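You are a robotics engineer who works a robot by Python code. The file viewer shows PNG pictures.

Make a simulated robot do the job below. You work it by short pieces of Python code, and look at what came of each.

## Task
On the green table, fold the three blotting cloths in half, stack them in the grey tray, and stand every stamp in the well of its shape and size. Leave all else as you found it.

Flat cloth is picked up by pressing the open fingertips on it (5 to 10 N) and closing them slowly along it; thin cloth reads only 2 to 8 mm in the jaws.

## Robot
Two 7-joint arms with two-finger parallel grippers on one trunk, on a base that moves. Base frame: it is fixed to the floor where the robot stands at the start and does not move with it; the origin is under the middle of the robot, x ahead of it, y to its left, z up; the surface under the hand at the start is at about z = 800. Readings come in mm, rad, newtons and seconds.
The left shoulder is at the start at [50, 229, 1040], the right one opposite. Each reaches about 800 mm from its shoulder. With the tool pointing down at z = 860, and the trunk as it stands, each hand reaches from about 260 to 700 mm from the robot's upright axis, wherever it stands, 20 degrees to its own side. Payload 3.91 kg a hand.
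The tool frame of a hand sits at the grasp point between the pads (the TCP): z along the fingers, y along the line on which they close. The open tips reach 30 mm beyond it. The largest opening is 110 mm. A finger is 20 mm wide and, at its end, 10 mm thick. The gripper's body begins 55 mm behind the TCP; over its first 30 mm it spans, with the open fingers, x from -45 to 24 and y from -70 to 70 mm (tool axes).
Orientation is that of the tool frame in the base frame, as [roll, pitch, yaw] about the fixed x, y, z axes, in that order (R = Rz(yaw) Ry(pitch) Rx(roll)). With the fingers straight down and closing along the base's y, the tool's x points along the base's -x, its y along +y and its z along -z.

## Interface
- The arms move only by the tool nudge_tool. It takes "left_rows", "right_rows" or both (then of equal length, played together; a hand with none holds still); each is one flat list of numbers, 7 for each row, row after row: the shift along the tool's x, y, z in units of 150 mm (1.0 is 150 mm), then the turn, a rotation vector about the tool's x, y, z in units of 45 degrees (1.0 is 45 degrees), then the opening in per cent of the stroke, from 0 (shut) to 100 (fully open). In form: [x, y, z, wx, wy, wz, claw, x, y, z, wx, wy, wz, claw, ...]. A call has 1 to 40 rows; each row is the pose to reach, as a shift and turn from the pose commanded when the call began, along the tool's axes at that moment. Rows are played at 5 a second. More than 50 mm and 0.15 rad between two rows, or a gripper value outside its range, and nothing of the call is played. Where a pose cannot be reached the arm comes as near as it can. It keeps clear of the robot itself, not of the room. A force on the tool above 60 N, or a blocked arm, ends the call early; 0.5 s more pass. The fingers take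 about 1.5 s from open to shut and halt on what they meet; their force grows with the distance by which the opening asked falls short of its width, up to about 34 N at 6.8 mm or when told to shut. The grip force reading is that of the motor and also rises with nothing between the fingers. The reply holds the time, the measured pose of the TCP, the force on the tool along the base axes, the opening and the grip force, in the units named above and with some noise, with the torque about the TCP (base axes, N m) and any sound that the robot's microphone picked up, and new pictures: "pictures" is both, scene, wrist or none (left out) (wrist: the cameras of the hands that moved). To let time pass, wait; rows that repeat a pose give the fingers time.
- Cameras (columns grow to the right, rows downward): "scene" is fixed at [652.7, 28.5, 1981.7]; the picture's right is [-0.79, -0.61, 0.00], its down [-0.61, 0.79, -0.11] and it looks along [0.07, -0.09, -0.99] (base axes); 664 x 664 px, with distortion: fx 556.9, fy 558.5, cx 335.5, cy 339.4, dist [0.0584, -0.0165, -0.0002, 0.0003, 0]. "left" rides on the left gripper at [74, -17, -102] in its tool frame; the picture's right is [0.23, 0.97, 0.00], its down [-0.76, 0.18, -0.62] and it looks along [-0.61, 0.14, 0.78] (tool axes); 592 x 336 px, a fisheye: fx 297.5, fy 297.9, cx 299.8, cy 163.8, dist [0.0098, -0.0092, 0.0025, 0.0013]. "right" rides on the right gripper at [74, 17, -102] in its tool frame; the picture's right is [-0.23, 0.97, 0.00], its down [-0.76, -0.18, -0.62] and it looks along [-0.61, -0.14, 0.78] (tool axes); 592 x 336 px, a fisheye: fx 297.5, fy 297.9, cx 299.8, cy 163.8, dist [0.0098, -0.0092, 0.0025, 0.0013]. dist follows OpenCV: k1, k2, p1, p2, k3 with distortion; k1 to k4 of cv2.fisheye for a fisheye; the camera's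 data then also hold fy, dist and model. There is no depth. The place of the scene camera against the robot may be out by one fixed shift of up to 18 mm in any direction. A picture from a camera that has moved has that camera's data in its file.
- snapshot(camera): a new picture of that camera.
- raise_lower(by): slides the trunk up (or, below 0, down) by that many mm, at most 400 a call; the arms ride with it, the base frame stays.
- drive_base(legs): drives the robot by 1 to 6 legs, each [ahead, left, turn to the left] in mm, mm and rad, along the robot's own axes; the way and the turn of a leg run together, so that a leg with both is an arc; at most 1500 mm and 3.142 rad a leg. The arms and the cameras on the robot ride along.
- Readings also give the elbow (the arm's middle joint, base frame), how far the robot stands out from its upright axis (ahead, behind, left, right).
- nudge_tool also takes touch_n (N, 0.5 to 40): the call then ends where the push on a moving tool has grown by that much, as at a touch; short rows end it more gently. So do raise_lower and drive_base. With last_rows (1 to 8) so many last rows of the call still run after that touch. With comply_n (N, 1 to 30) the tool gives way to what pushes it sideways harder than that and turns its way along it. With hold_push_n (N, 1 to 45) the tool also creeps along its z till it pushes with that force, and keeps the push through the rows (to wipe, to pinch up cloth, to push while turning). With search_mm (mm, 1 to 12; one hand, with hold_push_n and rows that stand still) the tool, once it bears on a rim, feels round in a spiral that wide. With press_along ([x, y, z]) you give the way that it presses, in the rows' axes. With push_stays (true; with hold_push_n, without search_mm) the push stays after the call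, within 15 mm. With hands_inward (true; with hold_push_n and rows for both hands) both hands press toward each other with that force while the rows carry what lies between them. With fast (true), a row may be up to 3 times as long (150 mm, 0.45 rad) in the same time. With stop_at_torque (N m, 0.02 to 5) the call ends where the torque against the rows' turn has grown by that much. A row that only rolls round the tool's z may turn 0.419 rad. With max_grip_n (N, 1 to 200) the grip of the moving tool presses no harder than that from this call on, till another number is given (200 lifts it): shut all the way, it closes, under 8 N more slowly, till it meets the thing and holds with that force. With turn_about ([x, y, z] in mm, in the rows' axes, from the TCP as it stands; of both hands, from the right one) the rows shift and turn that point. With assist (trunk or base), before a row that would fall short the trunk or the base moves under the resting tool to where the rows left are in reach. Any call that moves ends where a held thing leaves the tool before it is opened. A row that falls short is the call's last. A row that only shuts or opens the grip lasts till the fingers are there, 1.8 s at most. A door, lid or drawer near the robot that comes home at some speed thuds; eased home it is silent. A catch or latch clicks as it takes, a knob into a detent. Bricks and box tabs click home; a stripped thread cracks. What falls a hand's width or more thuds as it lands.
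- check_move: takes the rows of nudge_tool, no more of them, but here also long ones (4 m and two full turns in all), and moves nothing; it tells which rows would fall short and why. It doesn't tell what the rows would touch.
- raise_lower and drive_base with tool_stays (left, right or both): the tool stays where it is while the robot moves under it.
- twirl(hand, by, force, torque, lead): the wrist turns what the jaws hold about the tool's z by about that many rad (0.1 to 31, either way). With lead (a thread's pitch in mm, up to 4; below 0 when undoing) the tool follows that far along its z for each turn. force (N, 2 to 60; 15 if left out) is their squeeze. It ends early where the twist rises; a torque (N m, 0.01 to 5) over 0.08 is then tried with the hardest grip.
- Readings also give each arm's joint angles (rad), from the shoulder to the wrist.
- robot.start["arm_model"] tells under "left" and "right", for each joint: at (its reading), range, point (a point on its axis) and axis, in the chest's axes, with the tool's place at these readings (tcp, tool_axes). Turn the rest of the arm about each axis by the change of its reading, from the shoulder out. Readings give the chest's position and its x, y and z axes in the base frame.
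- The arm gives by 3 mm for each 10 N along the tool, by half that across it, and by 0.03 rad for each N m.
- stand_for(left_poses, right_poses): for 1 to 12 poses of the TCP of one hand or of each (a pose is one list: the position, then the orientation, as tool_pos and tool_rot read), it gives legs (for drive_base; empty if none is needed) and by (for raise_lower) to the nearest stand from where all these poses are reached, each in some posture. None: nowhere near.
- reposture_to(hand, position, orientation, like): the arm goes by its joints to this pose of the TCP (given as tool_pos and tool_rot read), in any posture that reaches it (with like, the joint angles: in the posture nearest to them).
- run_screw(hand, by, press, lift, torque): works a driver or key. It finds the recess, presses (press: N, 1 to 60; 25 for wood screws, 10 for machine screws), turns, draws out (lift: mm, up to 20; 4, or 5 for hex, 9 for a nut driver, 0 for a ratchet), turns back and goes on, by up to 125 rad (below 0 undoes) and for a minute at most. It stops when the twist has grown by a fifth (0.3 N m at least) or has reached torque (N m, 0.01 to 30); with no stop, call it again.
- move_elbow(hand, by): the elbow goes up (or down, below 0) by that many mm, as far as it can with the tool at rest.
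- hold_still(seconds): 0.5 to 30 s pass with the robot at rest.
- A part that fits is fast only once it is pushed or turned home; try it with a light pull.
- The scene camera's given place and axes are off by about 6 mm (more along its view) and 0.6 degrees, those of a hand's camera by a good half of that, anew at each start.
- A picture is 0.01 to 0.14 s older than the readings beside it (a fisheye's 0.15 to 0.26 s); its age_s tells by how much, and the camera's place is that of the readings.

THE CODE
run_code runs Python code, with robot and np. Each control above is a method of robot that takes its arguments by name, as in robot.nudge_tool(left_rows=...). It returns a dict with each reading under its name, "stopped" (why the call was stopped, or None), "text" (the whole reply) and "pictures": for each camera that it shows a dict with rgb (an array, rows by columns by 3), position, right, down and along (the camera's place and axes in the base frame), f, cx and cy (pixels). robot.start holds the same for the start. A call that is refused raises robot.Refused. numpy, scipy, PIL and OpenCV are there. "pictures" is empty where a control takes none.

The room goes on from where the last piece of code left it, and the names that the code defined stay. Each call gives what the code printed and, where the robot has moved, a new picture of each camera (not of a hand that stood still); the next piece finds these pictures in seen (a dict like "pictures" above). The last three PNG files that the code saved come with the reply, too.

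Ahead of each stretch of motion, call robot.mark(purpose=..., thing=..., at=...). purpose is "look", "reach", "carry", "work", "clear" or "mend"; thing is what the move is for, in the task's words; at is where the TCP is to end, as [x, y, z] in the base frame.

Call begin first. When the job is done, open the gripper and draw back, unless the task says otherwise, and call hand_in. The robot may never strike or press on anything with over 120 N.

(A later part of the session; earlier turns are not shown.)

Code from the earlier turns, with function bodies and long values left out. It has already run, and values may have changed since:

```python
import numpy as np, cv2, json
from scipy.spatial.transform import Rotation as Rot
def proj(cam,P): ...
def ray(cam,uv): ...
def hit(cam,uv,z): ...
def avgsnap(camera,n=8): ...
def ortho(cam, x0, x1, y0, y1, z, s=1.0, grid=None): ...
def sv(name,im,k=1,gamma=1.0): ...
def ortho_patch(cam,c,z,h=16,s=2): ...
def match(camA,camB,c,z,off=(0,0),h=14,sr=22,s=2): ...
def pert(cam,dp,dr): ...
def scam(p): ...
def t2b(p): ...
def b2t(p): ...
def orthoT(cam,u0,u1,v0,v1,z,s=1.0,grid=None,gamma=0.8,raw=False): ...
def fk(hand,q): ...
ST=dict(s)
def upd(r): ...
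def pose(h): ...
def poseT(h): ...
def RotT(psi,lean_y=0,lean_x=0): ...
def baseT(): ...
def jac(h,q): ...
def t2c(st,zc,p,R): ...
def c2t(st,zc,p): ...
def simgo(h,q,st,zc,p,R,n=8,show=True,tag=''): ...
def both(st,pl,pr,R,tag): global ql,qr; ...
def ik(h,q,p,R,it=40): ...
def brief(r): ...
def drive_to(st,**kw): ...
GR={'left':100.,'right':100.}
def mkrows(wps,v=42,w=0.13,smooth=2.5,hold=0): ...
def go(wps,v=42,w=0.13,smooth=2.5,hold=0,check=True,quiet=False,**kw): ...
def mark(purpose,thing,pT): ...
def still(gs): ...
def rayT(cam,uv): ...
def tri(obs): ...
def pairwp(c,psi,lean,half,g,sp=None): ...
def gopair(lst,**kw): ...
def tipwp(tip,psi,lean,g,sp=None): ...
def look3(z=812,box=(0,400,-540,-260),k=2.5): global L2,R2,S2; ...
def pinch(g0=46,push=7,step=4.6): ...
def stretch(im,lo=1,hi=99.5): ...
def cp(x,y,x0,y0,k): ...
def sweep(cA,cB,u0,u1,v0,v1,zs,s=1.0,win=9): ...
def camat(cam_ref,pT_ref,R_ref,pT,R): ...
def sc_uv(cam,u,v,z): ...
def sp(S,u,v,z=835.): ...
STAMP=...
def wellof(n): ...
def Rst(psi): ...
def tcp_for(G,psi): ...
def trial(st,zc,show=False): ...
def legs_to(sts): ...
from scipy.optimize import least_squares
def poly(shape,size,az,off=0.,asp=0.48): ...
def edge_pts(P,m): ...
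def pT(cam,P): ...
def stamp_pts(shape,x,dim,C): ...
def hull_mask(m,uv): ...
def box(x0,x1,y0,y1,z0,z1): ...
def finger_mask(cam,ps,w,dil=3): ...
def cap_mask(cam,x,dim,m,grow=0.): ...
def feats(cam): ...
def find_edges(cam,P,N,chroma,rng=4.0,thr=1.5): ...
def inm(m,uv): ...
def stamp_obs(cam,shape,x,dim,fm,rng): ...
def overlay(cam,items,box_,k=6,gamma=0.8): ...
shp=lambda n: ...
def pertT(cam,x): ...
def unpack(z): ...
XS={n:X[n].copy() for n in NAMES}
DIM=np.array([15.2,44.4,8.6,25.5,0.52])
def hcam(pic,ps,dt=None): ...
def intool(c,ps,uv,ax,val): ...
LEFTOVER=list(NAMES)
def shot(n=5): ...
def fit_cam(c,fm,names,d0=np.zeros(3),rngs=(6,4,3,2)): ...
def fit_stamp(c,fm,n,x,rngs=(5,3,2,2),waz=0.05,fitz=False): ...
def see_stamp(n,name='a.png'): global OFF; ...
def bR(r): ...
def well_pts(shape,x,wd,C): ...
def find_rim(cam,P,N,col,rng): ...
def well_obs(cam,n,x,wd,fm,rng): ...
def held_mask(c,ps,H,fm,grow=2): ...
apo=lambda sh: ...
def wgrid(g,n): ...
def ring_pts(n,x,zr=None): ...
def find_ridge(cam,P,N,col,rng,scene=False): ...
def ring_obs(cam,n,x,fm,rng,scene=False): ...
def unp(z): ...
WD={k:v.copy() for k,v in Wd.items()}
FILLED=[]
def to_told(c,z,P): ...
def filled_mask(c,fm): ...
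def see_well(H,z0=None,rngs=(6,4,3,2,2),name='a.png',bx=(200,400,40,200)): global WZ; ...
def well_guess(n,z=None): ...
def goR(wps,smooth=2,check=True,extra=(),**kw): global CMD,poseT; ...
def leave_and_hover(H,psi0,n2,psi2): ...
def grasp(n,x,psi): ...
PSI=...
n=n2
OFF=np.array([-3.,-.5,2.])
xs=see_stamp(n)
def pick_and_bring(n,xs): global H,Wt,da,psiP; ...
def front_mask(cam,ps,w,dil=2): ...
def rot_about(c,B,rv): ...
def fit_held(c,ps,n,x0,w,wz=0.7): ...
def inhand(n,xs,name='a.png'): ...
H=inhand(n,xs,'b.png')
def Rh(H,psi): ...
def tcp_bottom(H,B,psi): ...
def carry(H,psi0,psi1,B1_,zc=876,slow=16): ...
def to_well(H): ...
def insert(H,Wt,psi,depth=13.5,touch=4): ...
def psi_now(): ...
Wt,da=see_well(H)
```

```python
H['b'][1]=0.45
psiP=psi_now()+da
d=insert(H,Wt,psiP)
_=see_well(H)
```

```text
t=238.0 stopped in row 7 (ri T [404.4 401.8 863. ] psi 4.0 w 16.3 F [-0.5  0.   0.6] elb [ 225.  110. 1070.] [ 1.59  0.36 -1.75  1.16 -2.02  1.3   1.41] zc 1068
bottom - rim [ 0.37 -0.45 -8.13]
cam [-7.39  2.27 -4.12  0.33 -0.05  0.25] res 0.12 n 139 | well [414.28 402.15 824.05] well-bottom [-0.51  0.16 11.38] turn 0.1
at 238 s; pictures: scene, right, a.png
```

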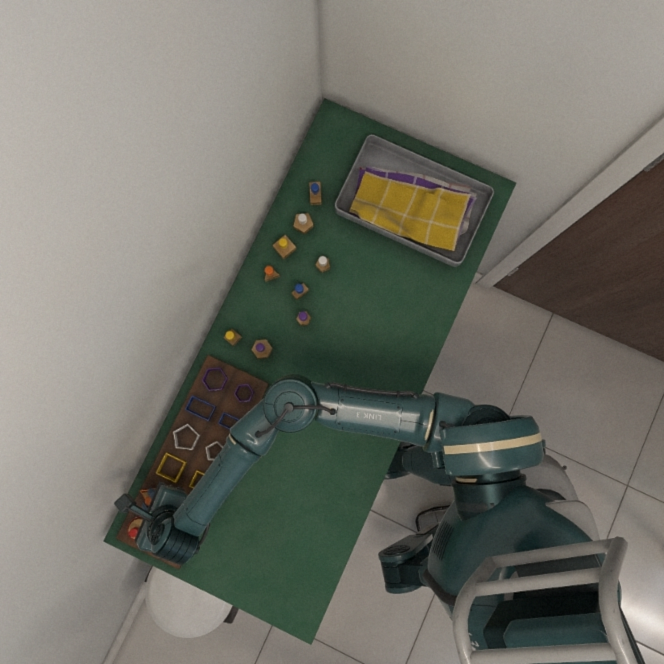

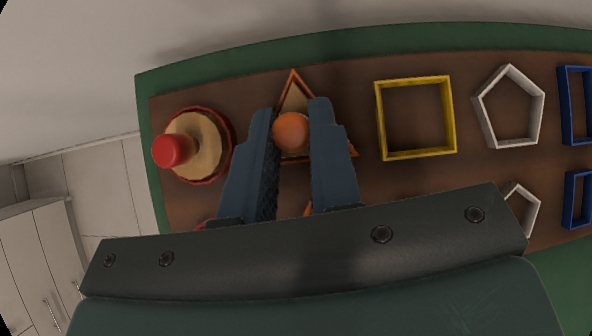

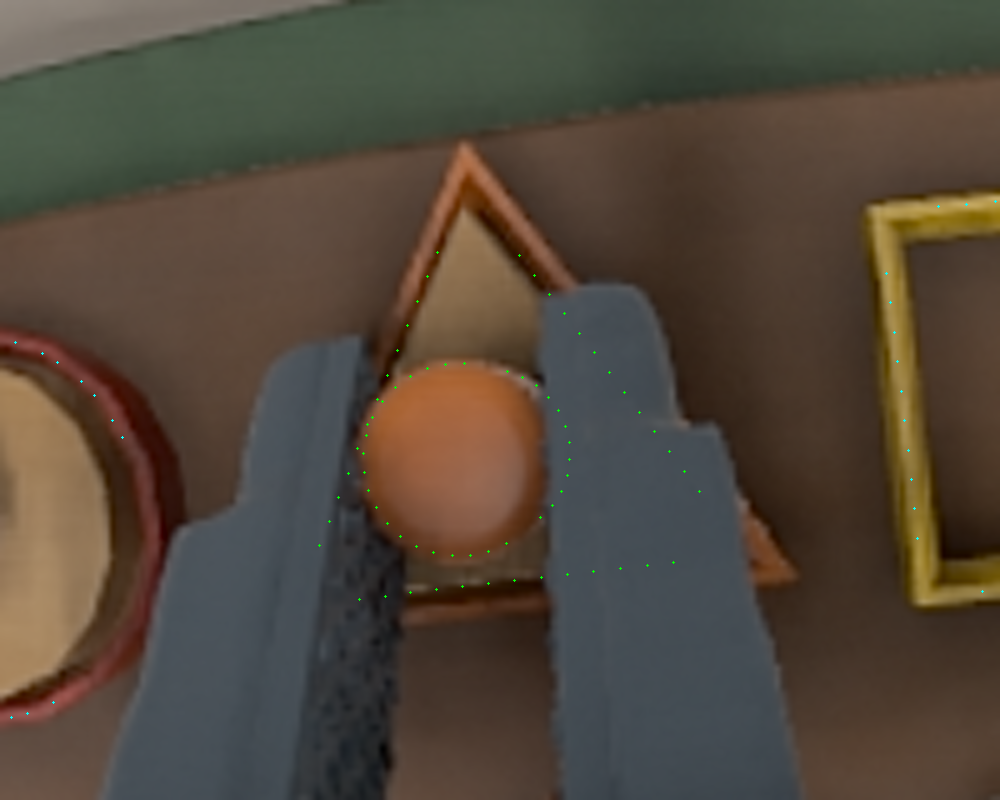

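```python
def leave_and_hover(H,n2):
    FILLED.append(H['n']); psi2=PSI[n2][0]; psi0=psi_now()
    p0,R0=poseT('right'); x=XS[n2]; G=np.array([x[0]+3.5,x[1]-1.5,800.3+39+16])
    mark('clear',H['n']+' stamp',p0+[0,0,46])
    r=upd(robot.nudge_tool(right_rows=still([31]))); GR['right']=31.
    p0,R0=poseT('right'); p2=tcp_for(G,psi2); d=p2[:2]-p0[:2]; e=d/np.linalg.norm(d); zt=p0[2]+50
    mark('reach',n2+' stamp',p2)
    ps=lambda f:Rst(psi0+(psi2-psi0)*f)
    wps=[(p0+[0,0,38],R0,33,28),(np.r_[p0[:2]+e*22,zt],ps(0.03),36,42),(np.r_[p0[:2]+d*.5,zt],ps(.5),40,46),(np.r_[p2[:2]-e*22,p2[2]+36],ps(.97),42,46),(p2+[0,0,22],ps(1),42,28),(p2,ps(1),42,18)]
    r=goR(wps); bR(r)
def grasp(n,x,psi):
    G=np.array([x[0],x[1],x[4]+39]); p=tcp_for(G,psi)
    mark('reach',n+' stamp',p)
    return goR([(p,Rst(psi),27,9)],smooth=1.4,check=False,extra=(18,0))
def see_stamp(n,name='a.png'):
    global OFF
    c,ps,fm=shot(); OFF=np.array([-3.5,1.5,1.2])
    z,m,k=fit_cam(c,fm,LEFTOVER,OFF); OFF=z[:3].copy()
    P=to_told(c,z,np.r_[XS[n][:2],801.5])
    x=XS[n].copy(); x[:2]=P[:2]; x[4]=0.6*P[2]+0.4*800.3 if k>130 else 800.3; x[2]-=np.degrees(z[5]*.01)
    x,m2,it,k2=fit_stamp(c,fm,n,x)
    print('cam',np.round(z,2),round(m,2),k,'| stamp',np.round(x,2),round(m2,2),k2,'move',np.round(tcp_for((x[0],x[1],x[4]+39),PSI[n][0])-ps[0],1))
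    if name: sv(name,overlay(c,it,(220,390,50,200),5))
    return x
n2='orange small triangle'
leave_and_hover(H,n2); n=n2
xs=see_stamp(n)
```

```text
t=242.4 None T [ 396.4 -115.3  867.8] psi -10.2 w 45.2 F [-0.8  0.3  0.4] elb [  53. -257. 1057.] [ 1.72  1.79 -1.79  1.83 -1.99  1.17  0.88] zc 1068
cam [-2.72 -0.15 -1.17  0.55 -0.24  0.29] 0.34 247 | stamp [ 403.14 -115.16  -45.74   21.14  801.65] 0.26 56 move [ -0.2   1.4 -13.9]
at 242 s; pictures: scene, right, a.png
```

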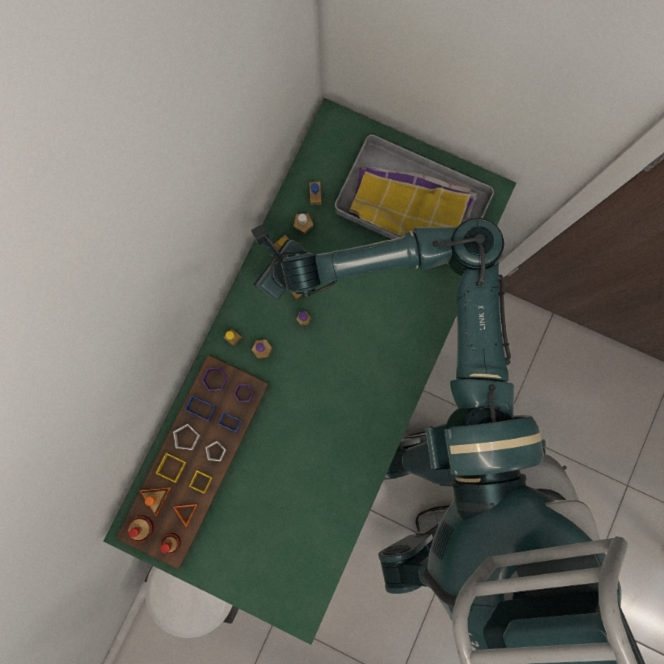

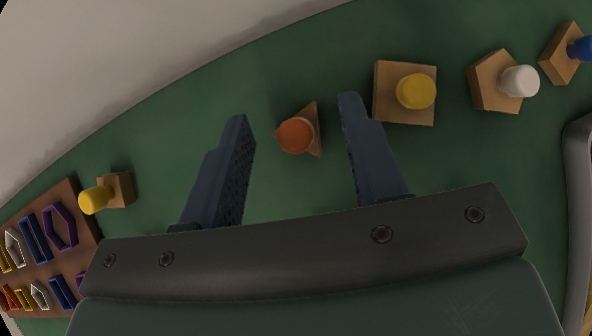

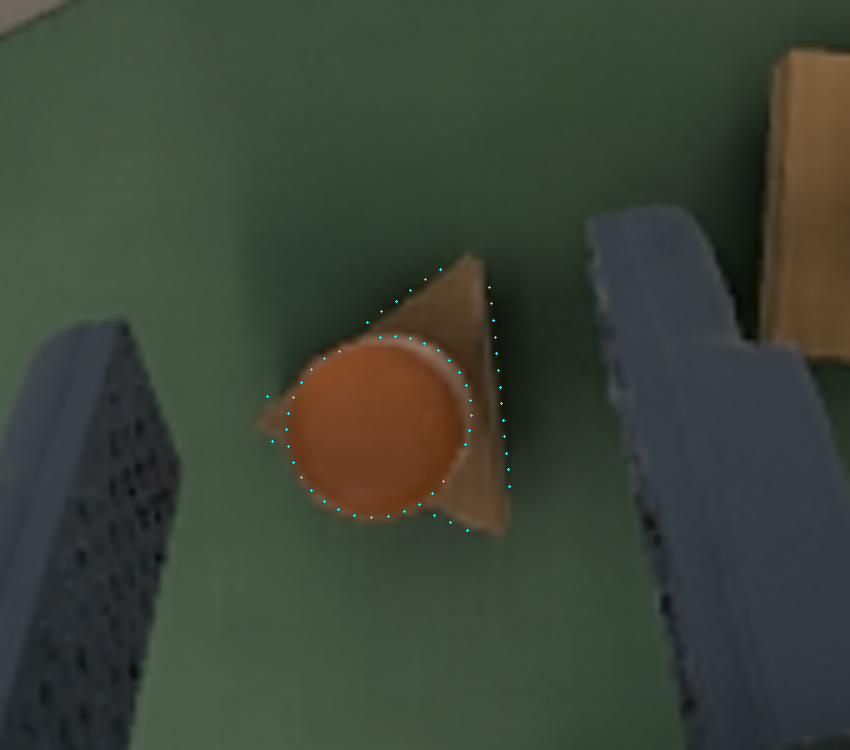

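```python
DT=np.array([-0.5,3.8,0.])
xs=see_stamp(n,None)
def pick_and_bring(n,xs):
    global H,psiP,Wt,da
    r=grasp(n,xs,PSI[n][0]); bR(r)
    assert 12<ST['right_width']<20 and not r['stopped']
    H=inhand(n,xs,'b.png')
    assert abs(H['b'][1])<1.5 and abs(H['az']-xs[2])<3 and abs(H['ph'])<5
    psiP=to_well(H)
    Wt,da=see_well(H)
pick_and_bring(n,xs)
```

```text
cam [-2.76 -0.44 -1.17  0.55 -0.23  0.28] 0.36 248 | stamp [ 403.18 -114.87  -45.6    21.14  801.65] 0.25 56 move [ -0.2   1.6 -13.9]
t=244.3 None T [ 395.7 -113.4  852.8] psi -10.2 w 16.3 F [-0.4  0.1  0. ] elb [  54. -257. 1057.] [ 1.69  1.78 -1.82  1.83 -2.    1.12  0.91] zc 1068
cam [-3.14  0.76 -0.81  0.25 -0.39  0.28] 0.18 190
held [ 403.47 -114.72  -44.9    21.14  802.16] pitch -0.3 0.22 (23.1, 29, array([-0.77,  0.3 ])) bottom in tool [-16.74   0.16  48.43] w 16.3
t=248.5 None T [339.9 397.3 882. ] psi 34.7 w 16.3 F [-0.3  0.2  0.1] elb [ 235.   49. 1079.] [ 1.62  0.56 -1.7   1.53 -1.94  1.19  1.03] zc 1068
cam [-7.7   1.65 -2.9   0.78  0.2   0.14] res 0.11 n 222 | well [346.84 401.77 822.77] well-bottom [ 0.26  0.   -8.63] turn 0.1
at 249 s; pictures: scene, right, b.png, a.png
```

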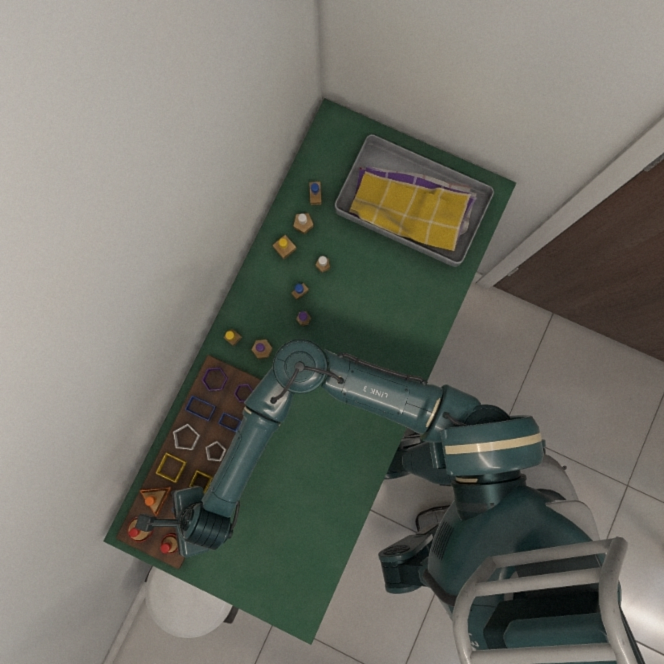

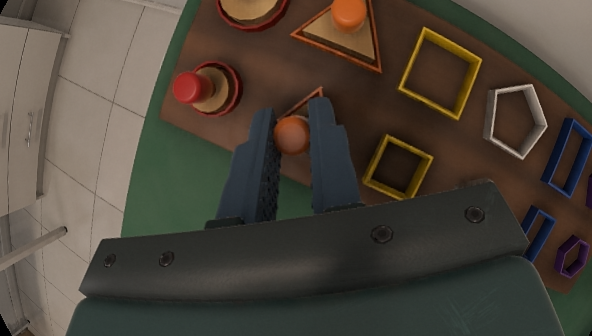

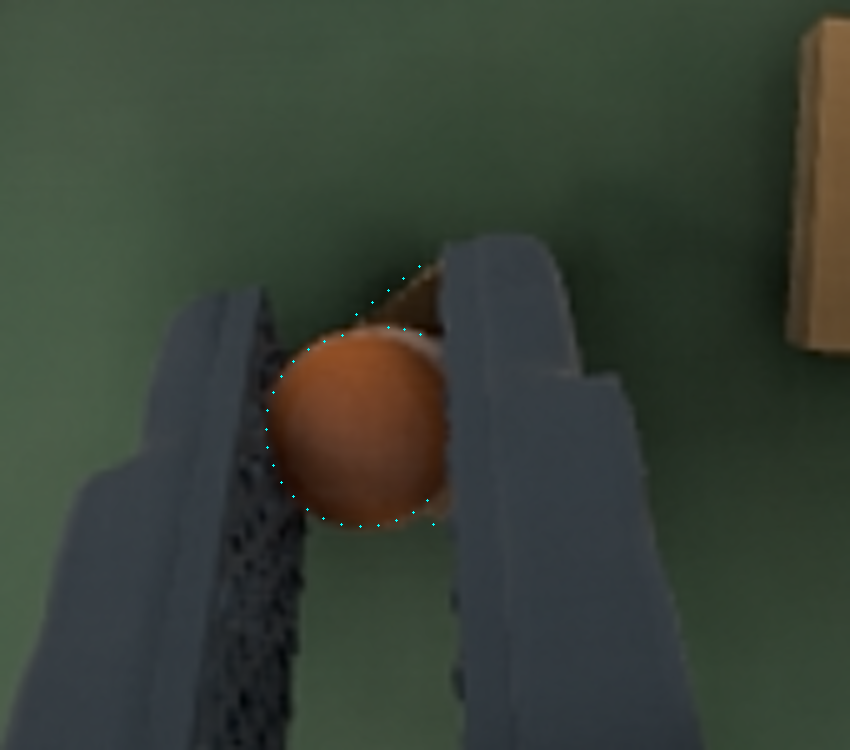

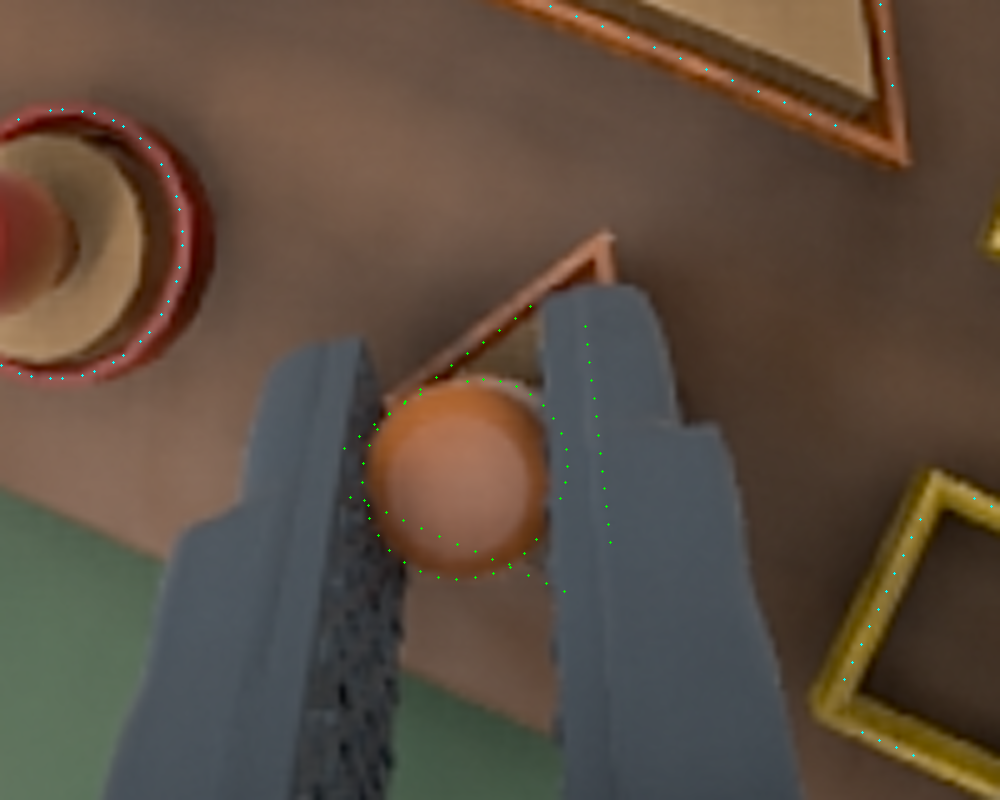

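```python
def set_and_next(n2):
    global n,xs,psiP
    assert np.linalg.norm((Wt-poseT('right')[0]-poseT('right')[1].apply(H['b']))[:2])<6 and abs(da)<3
    psiP=psi_now()+da
    d=insert(H,Wt,psiP)
    W2,_=see_well(H,name='b.png')
    assert d[2]<-6.3, 'not down'
    if n2:
        leave_and_hover(H,n2); n=n2
        xs=see_stamp(n)
set_and_next('yellow big square')
```

```text
t=250.4 stopped in row 6 (ri T [339.7 397.3 865.1] psi 34.9 w 16.3 F [-0.2 -0.2  0.5] elb [ 235.   49. 1070.] [ 1.58  0.56 -1.7   1.52 -1.97  1.16  1.03] zc 1068
bottom - rim [-0.64  0.3  -8.27]
cam [-6.91  0.92 -2.75  0.81  0.46  0.12] res 0.15 n 204 | well [346.43 402.57 822.54] well-bottom [0.23 0.5  8.05] turn -0.2
t=254.8 None T [ 397.6 -182.2  867.8] psi -4.8 w 47.3 F [-0.3  0.2  0. ] elb [  24. -269. 1058.] [ 1.67  1.89 -1.74  1.7  -1.85  1.07  0.54] zc 1068
cam [-2.32  0.03  0.81  0.67 -0.23  0.14] 0.35 224 | stamp [ 402.24 -181.93  -24.79   26.67  800.46] 0.26 72 move [ -2.4   0.9 -15.1]
at 255 s; pictures: scene, right, b.png, a.png
```

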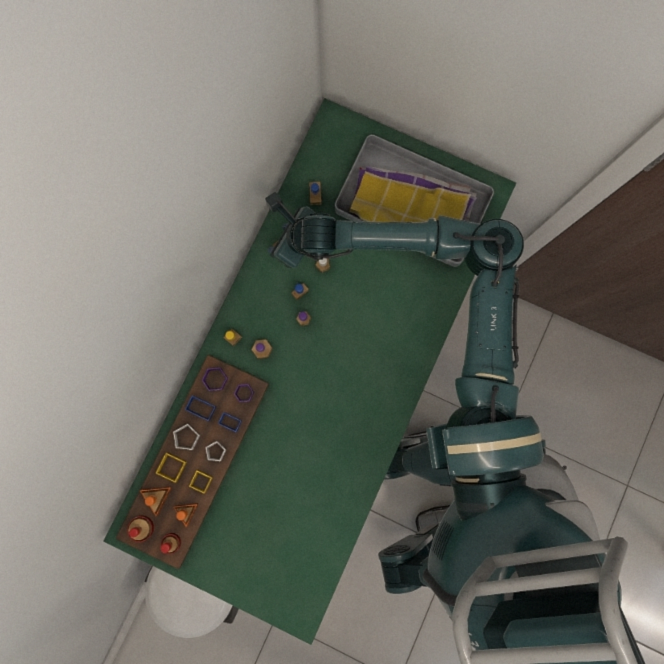

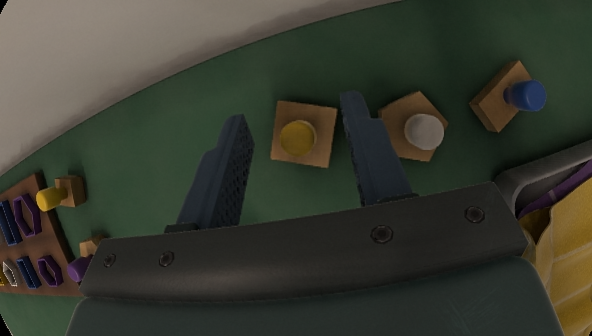

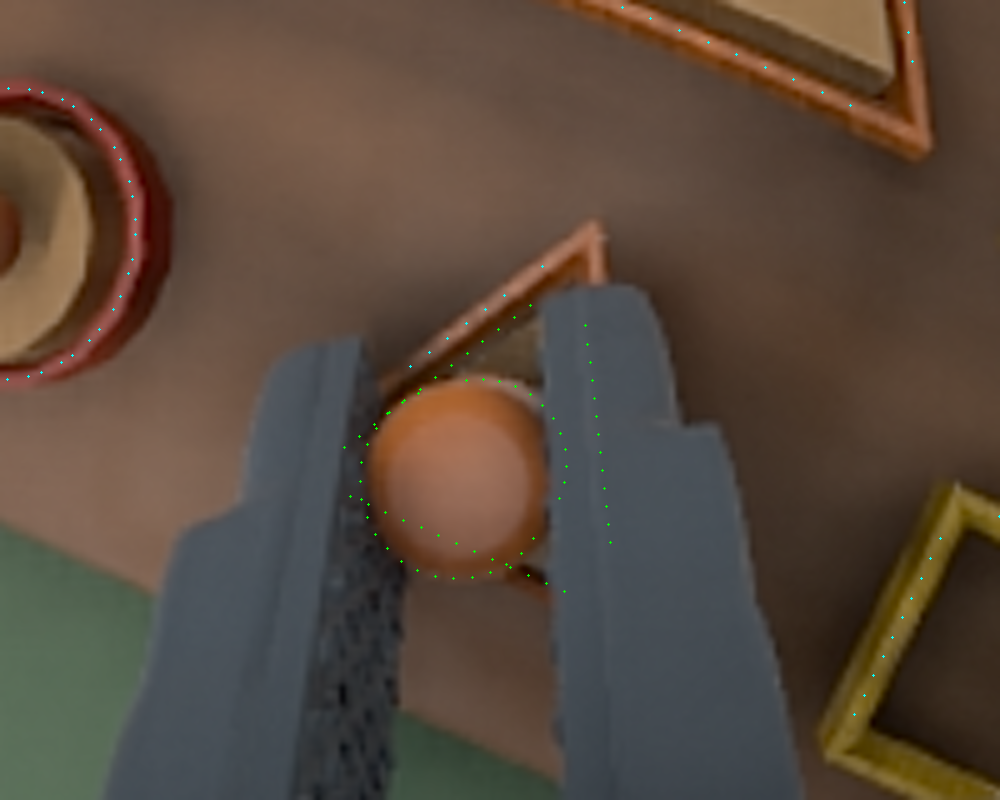

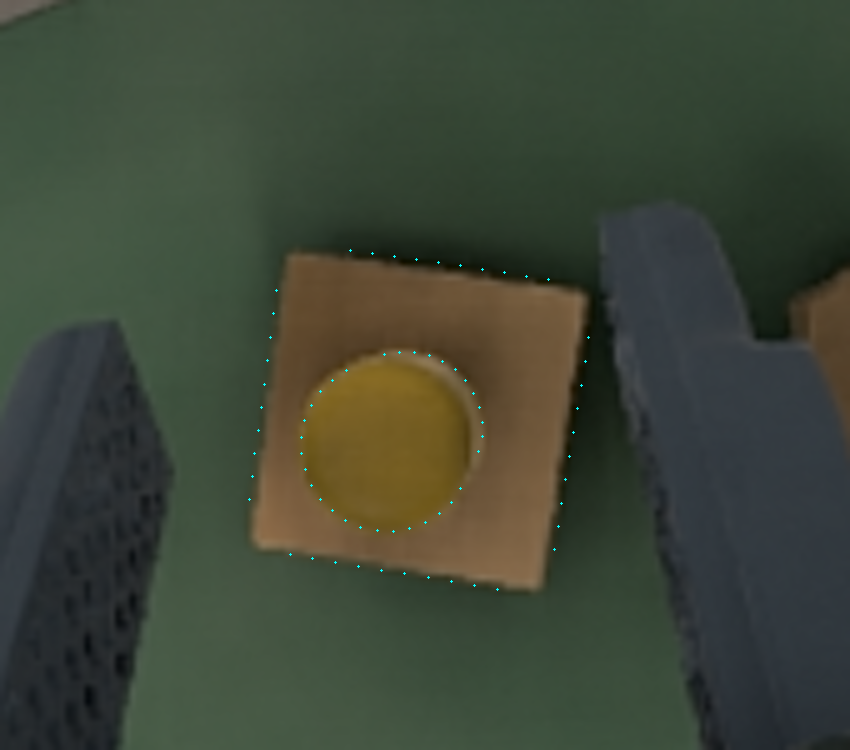

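```python
pick_and_bring(n,xs)
```

```text
t=256.6 None T [ 395.8 -181.2  852.1] psi -4.9 w 16.1 F [-0.1  0.5  0.4] elb [  24. -268. 1054.] [ 1.7   1.89 -1.8   1.7  -1.87  1.04  0.56] zc 1068
cam [-2.13 -0.54 -1.1   0.84 -0.16  0.2 ] 0.36 167
held [ 401.88 -181.94  -24.72   26.67  801.6 ] pitch -0.5 0.18 (25.8, 31, array([-0.48,  0.31])) bottom in tool [-18.12   0.31  47.54] w 16.1
t=260.5 None T [409.8 334.5 881.8] psi 19.7 w 16.1 F [-0.1 -0.1  0. ] elb [ 236.   17. 1074.] [ 1.61  0.66 -1.68  1.43 -1.97  1.23  1.09] zc 1067
cam [-6.86  1.07  0.18  0.74  0.07  0.14] res 0.08 n 166 | well [414.08 336.24 819.68] well-bottom [ -2.06  -0.4  -11.69] turn 0.1
at 260 s; pictures: scene, right, b.png, a.png
```

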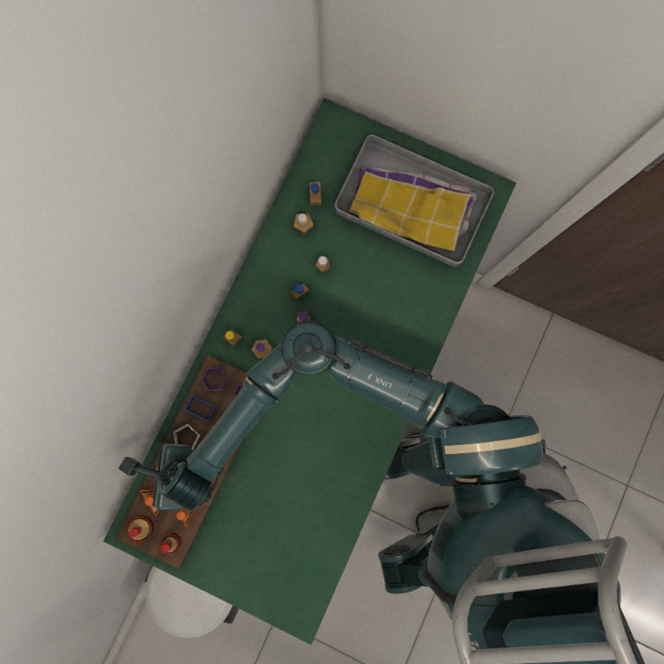

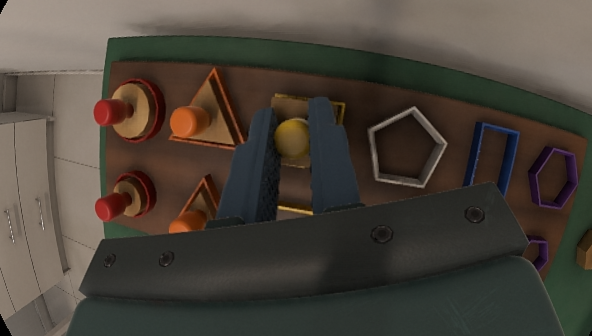

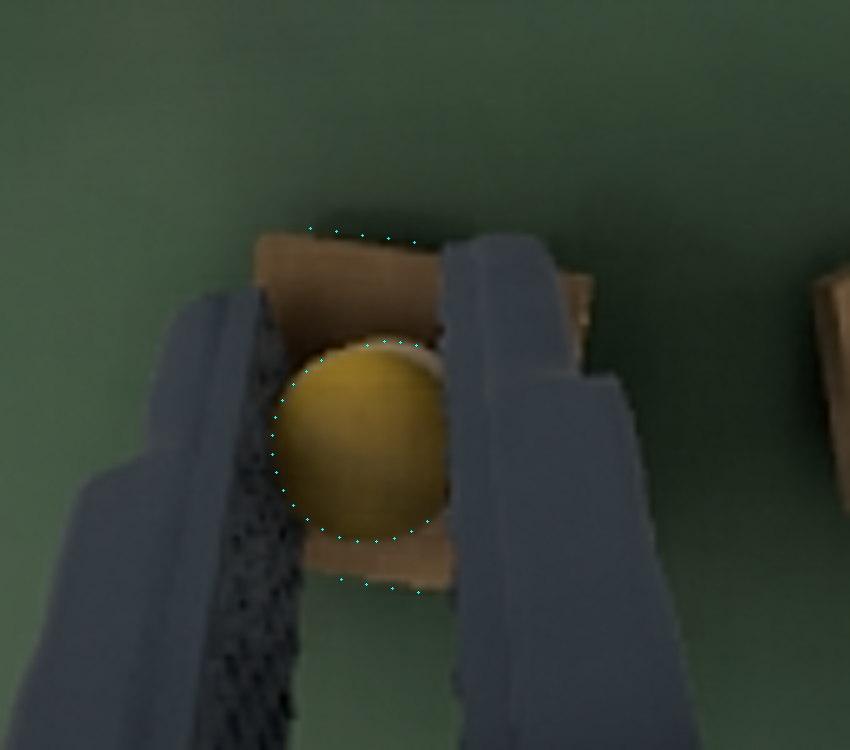

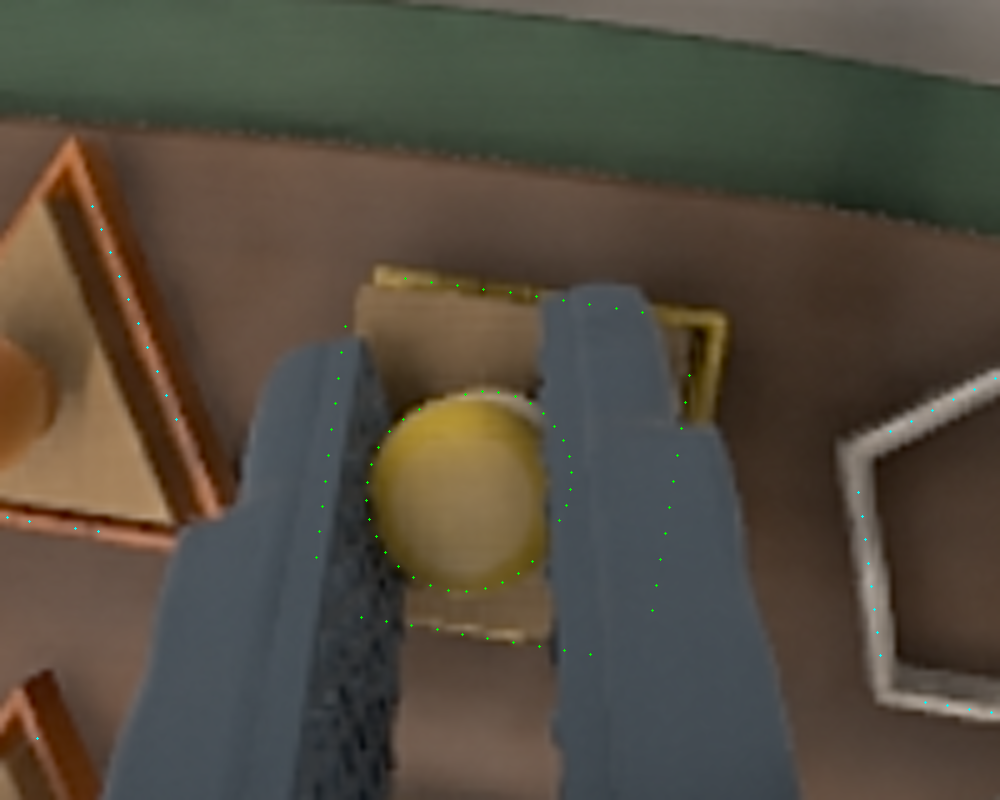

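```python
set_and_next('yellow small square')
```

```text
t=262.3 stopped in row 7 (ri T [407.8 334.6 864.7] psi 19.7 w 16.1 F [-0.5 -0.2  0.6] elb [ 237.   18. 1066.] [ 1.57  0.66 -1.69  1.44 -1.99  1.21  1.11] zc 1067
bottom - rim [ 0.06  0.37 -5.41]
cam [-6.71  1.64 -2.87  0.76  0.03  0.14] res 0.08 n 160 | well [413.83 335.8  822.75] well-bottom [-0.3  -0.81  8.48] turn 0.2
Traceback (most recent call last):
  File "code113", line 1, in <module>
    set_and_next('yellow small square')
    ~~~~~~~~~~~~^^^^^^^^^^^^^^^^^^^^^^^
  File "code111", line 7, in set_and_next
    assert d[2]<-6.3, 'not down'
           ^^^^^^^^^
AssertionError: not down
at 262 s; pictures: scene, right, b.png
```

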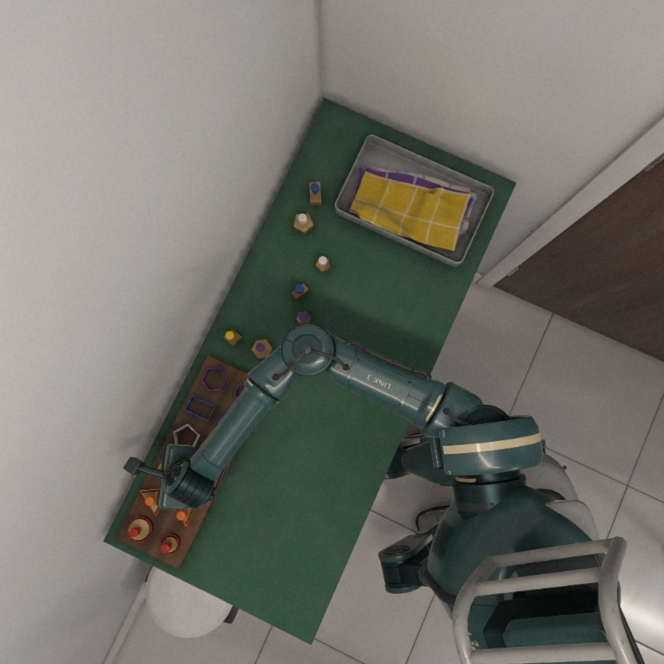

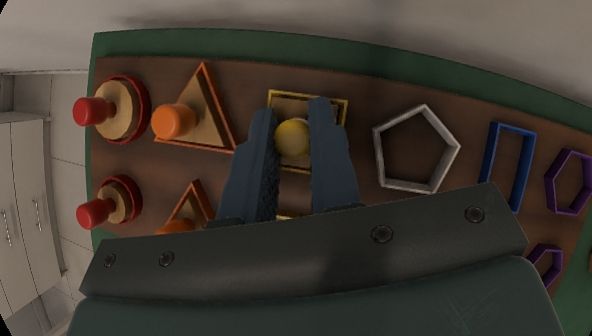

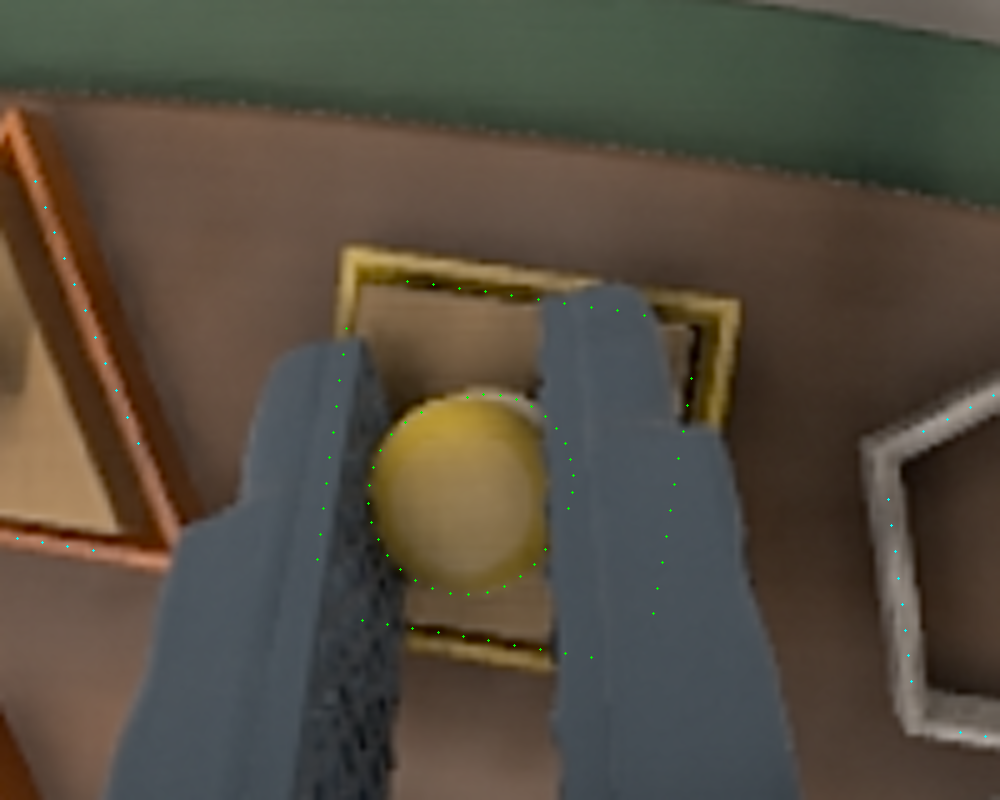

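```python
def set_and_next(n2):
    global n,xs,psiP
    assert np.linalg.norm((Wt-poseT('right')[0]-poseT('right')[1].apply(H['b']))[:2])<6 and abs(da)<3
    psiP=psi_now()+da
    W_=Wt.copy(); W_[2]=0.5*(W_[2]+822.6)
    d=insert(H,W_,psiP)
    W2,_=see_well(H,name='b.png'); p,R=poseT('right'); zb=(p+R.apply(H['b']))[2]; print('bottom z %.1f'%zb)
    assert W2[2]-zb>6.5, 'not down'
    if n2:
        leave_and_hover(H,n2); n=n2
        xs=see_stamp(n)
n2='yellow small square'
leave_and_hover(H,n2); n=n2
xs=see_stamp(n)
```

```text
t=265.8 None T [411.1  40.6 868.9] psi 0.1 w 46.5 F [-0.3  0.1  0.4] elb [ 140. -198. 1064.] [ 1.62  1.44 -1.71  1.86 -2.02  1.22  1.08] zc 1065
cam [-4.83  0.68 -1.72  0.05 -0.    0.37] 0.18 74 | stamp [418.48  42.51 -15.66  19.01 800.3 ] 0.2 59 move [  0.3   1.9 -16.4]
at 266 s; pictures: scene, right, a.png
```

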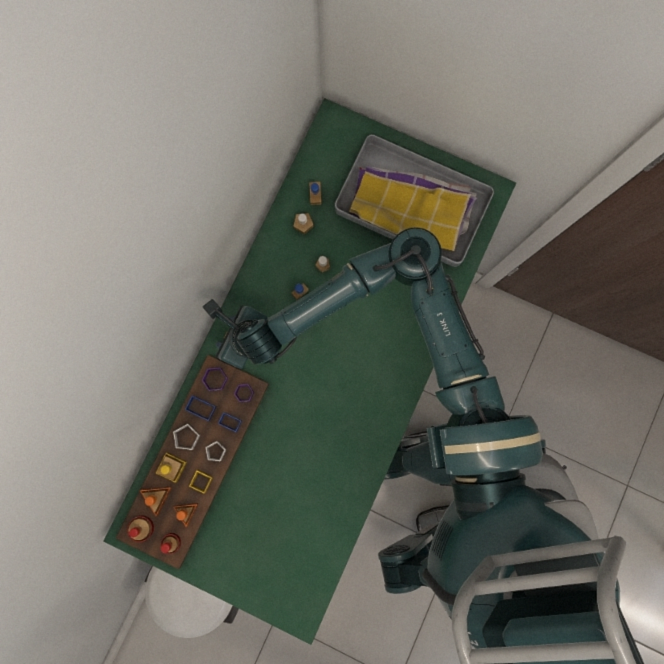

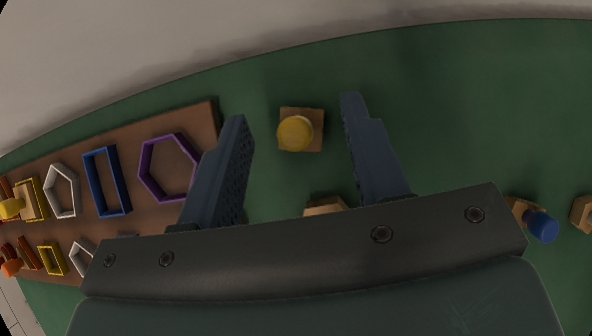

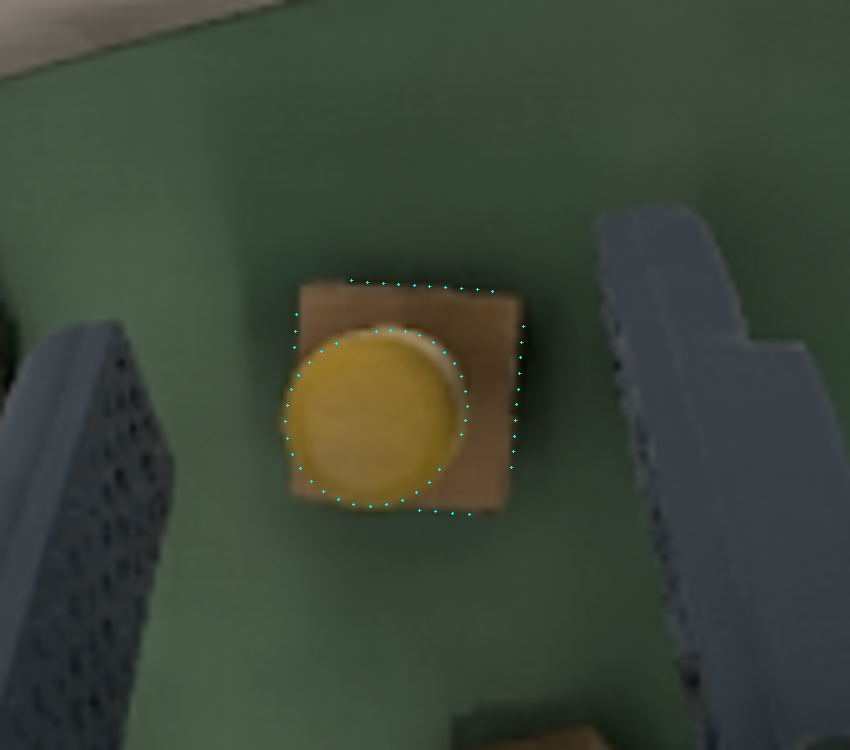

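```python
c,ps,fm=shot(); xs[4]=802.3; xs,m2,it,k2=fit_stamp(c,fm,n,xs); print(np.round(xs,2),m2)
pick_and_bring(n,xs)
```

```text
[418.6   42.24 -15.81  19.01 802.3 ] 0.19842587620590268
t=267.7 None T [411.4  42.2 854.6] psi 0.1 w 16.1 F [-0.5  0.2  0.3] elb [ 143. -196. 1062.] [ 1.59  1.43 -1.72  1.85 -2.04  1.19  1.1 ] zc 1065
cam [-4.83  0.68 -1.72  0.    0.    0.  ] 0.0 6
held [418.82  41.99 -15.47  19.01 802.49] pitch 0.2 0.23 (21.5, 29, array([-0.38,  0.29])) bottom in tool [-17.9    0.31  49.5 ] w 16.1
t=270.6 None T [340.3 333.8 882.4] psi 15.6 w 16.1 F [-0.7 -0.   0.1] elb [ 236.   11. 1076.] [ 1.62  0.68 -1.68  1.69 -2.02  1.37  1.37] zc 1066
cam [-7.12  1.25 -0.93  0.63  0.01  0.18] res 0.11 n 346 | well [346.06 336.16 820.81] well-bottom [-1.25  0.69 -9.45] turn -0.0
at 271 s; pictures: scene, right, b.png, a.png
```

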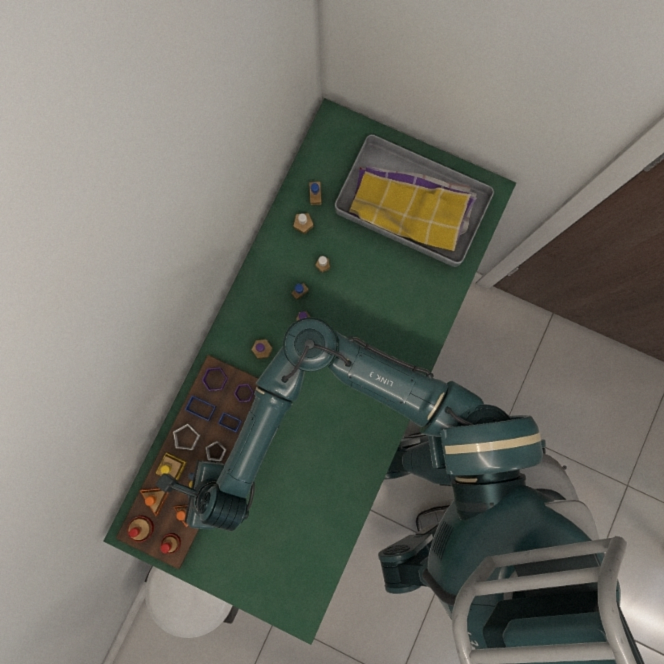

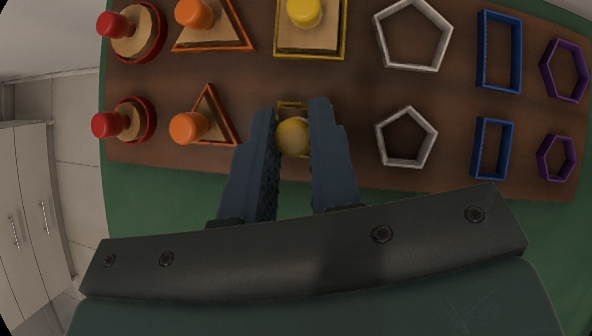

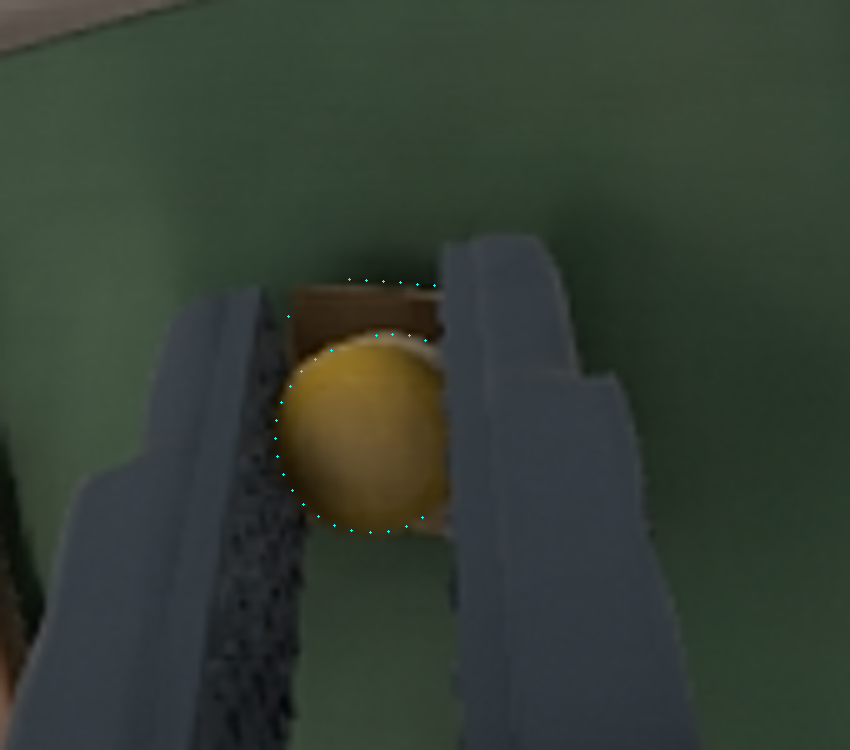

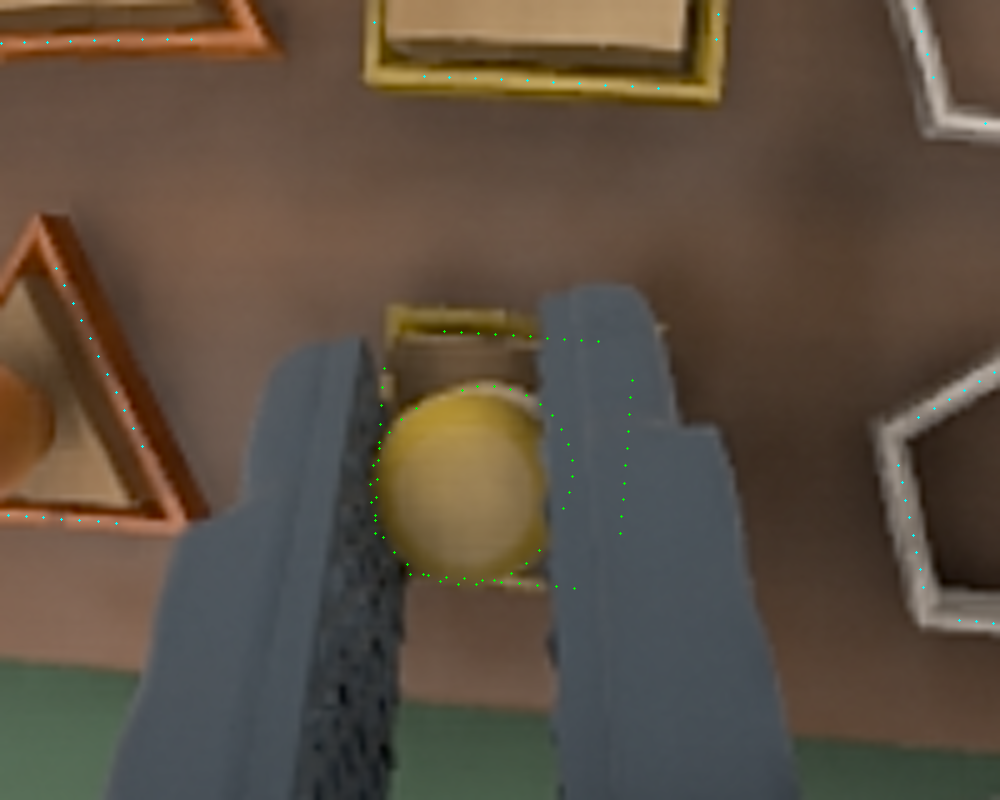

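```python
set_and_next('white big pentagon')
```

```text
t=272.4 stopped in row 6 (ri T [339.1 334.5 866.8] psi 15.7 w 16.1 F [-0.3  0.1  0.6] elb [ 236.   13. 1068.] [ 1.59  0.68 -1.69  1.69 -2.05  1.35  1.38] zc 1066
bottom - rim [ 0.07 -0.01 -7.05]
cam [-7.08  0.86 -3.03  0.62 -0.1   0.15] res 0.12 n 304 | well [345.81 336.67 822.94] well-bottom [-0.31  0.51  8.29] turn -0.1
bottom z 814.7
t=276.8 None T [ 383.1 -246.6  869.5] psi -11.8 w 45.0 F [-0.4  0.2  0.3] elb [  -1. -276. 1049.] [ 1.71  1.97 -1.74  1.62 -1.85  1.1   0.48] zc 1066
cam [-1.16 -1.32  0.52  1.15  0.49  0.06] 0.37 134 | stamp [ 388.32 -246.98  -24.04   23.99  800.52] 0.16 71 move [ -1.7   1.1 -16.7]
at 277 s; pictures: scene, right, b.png, a.png
```

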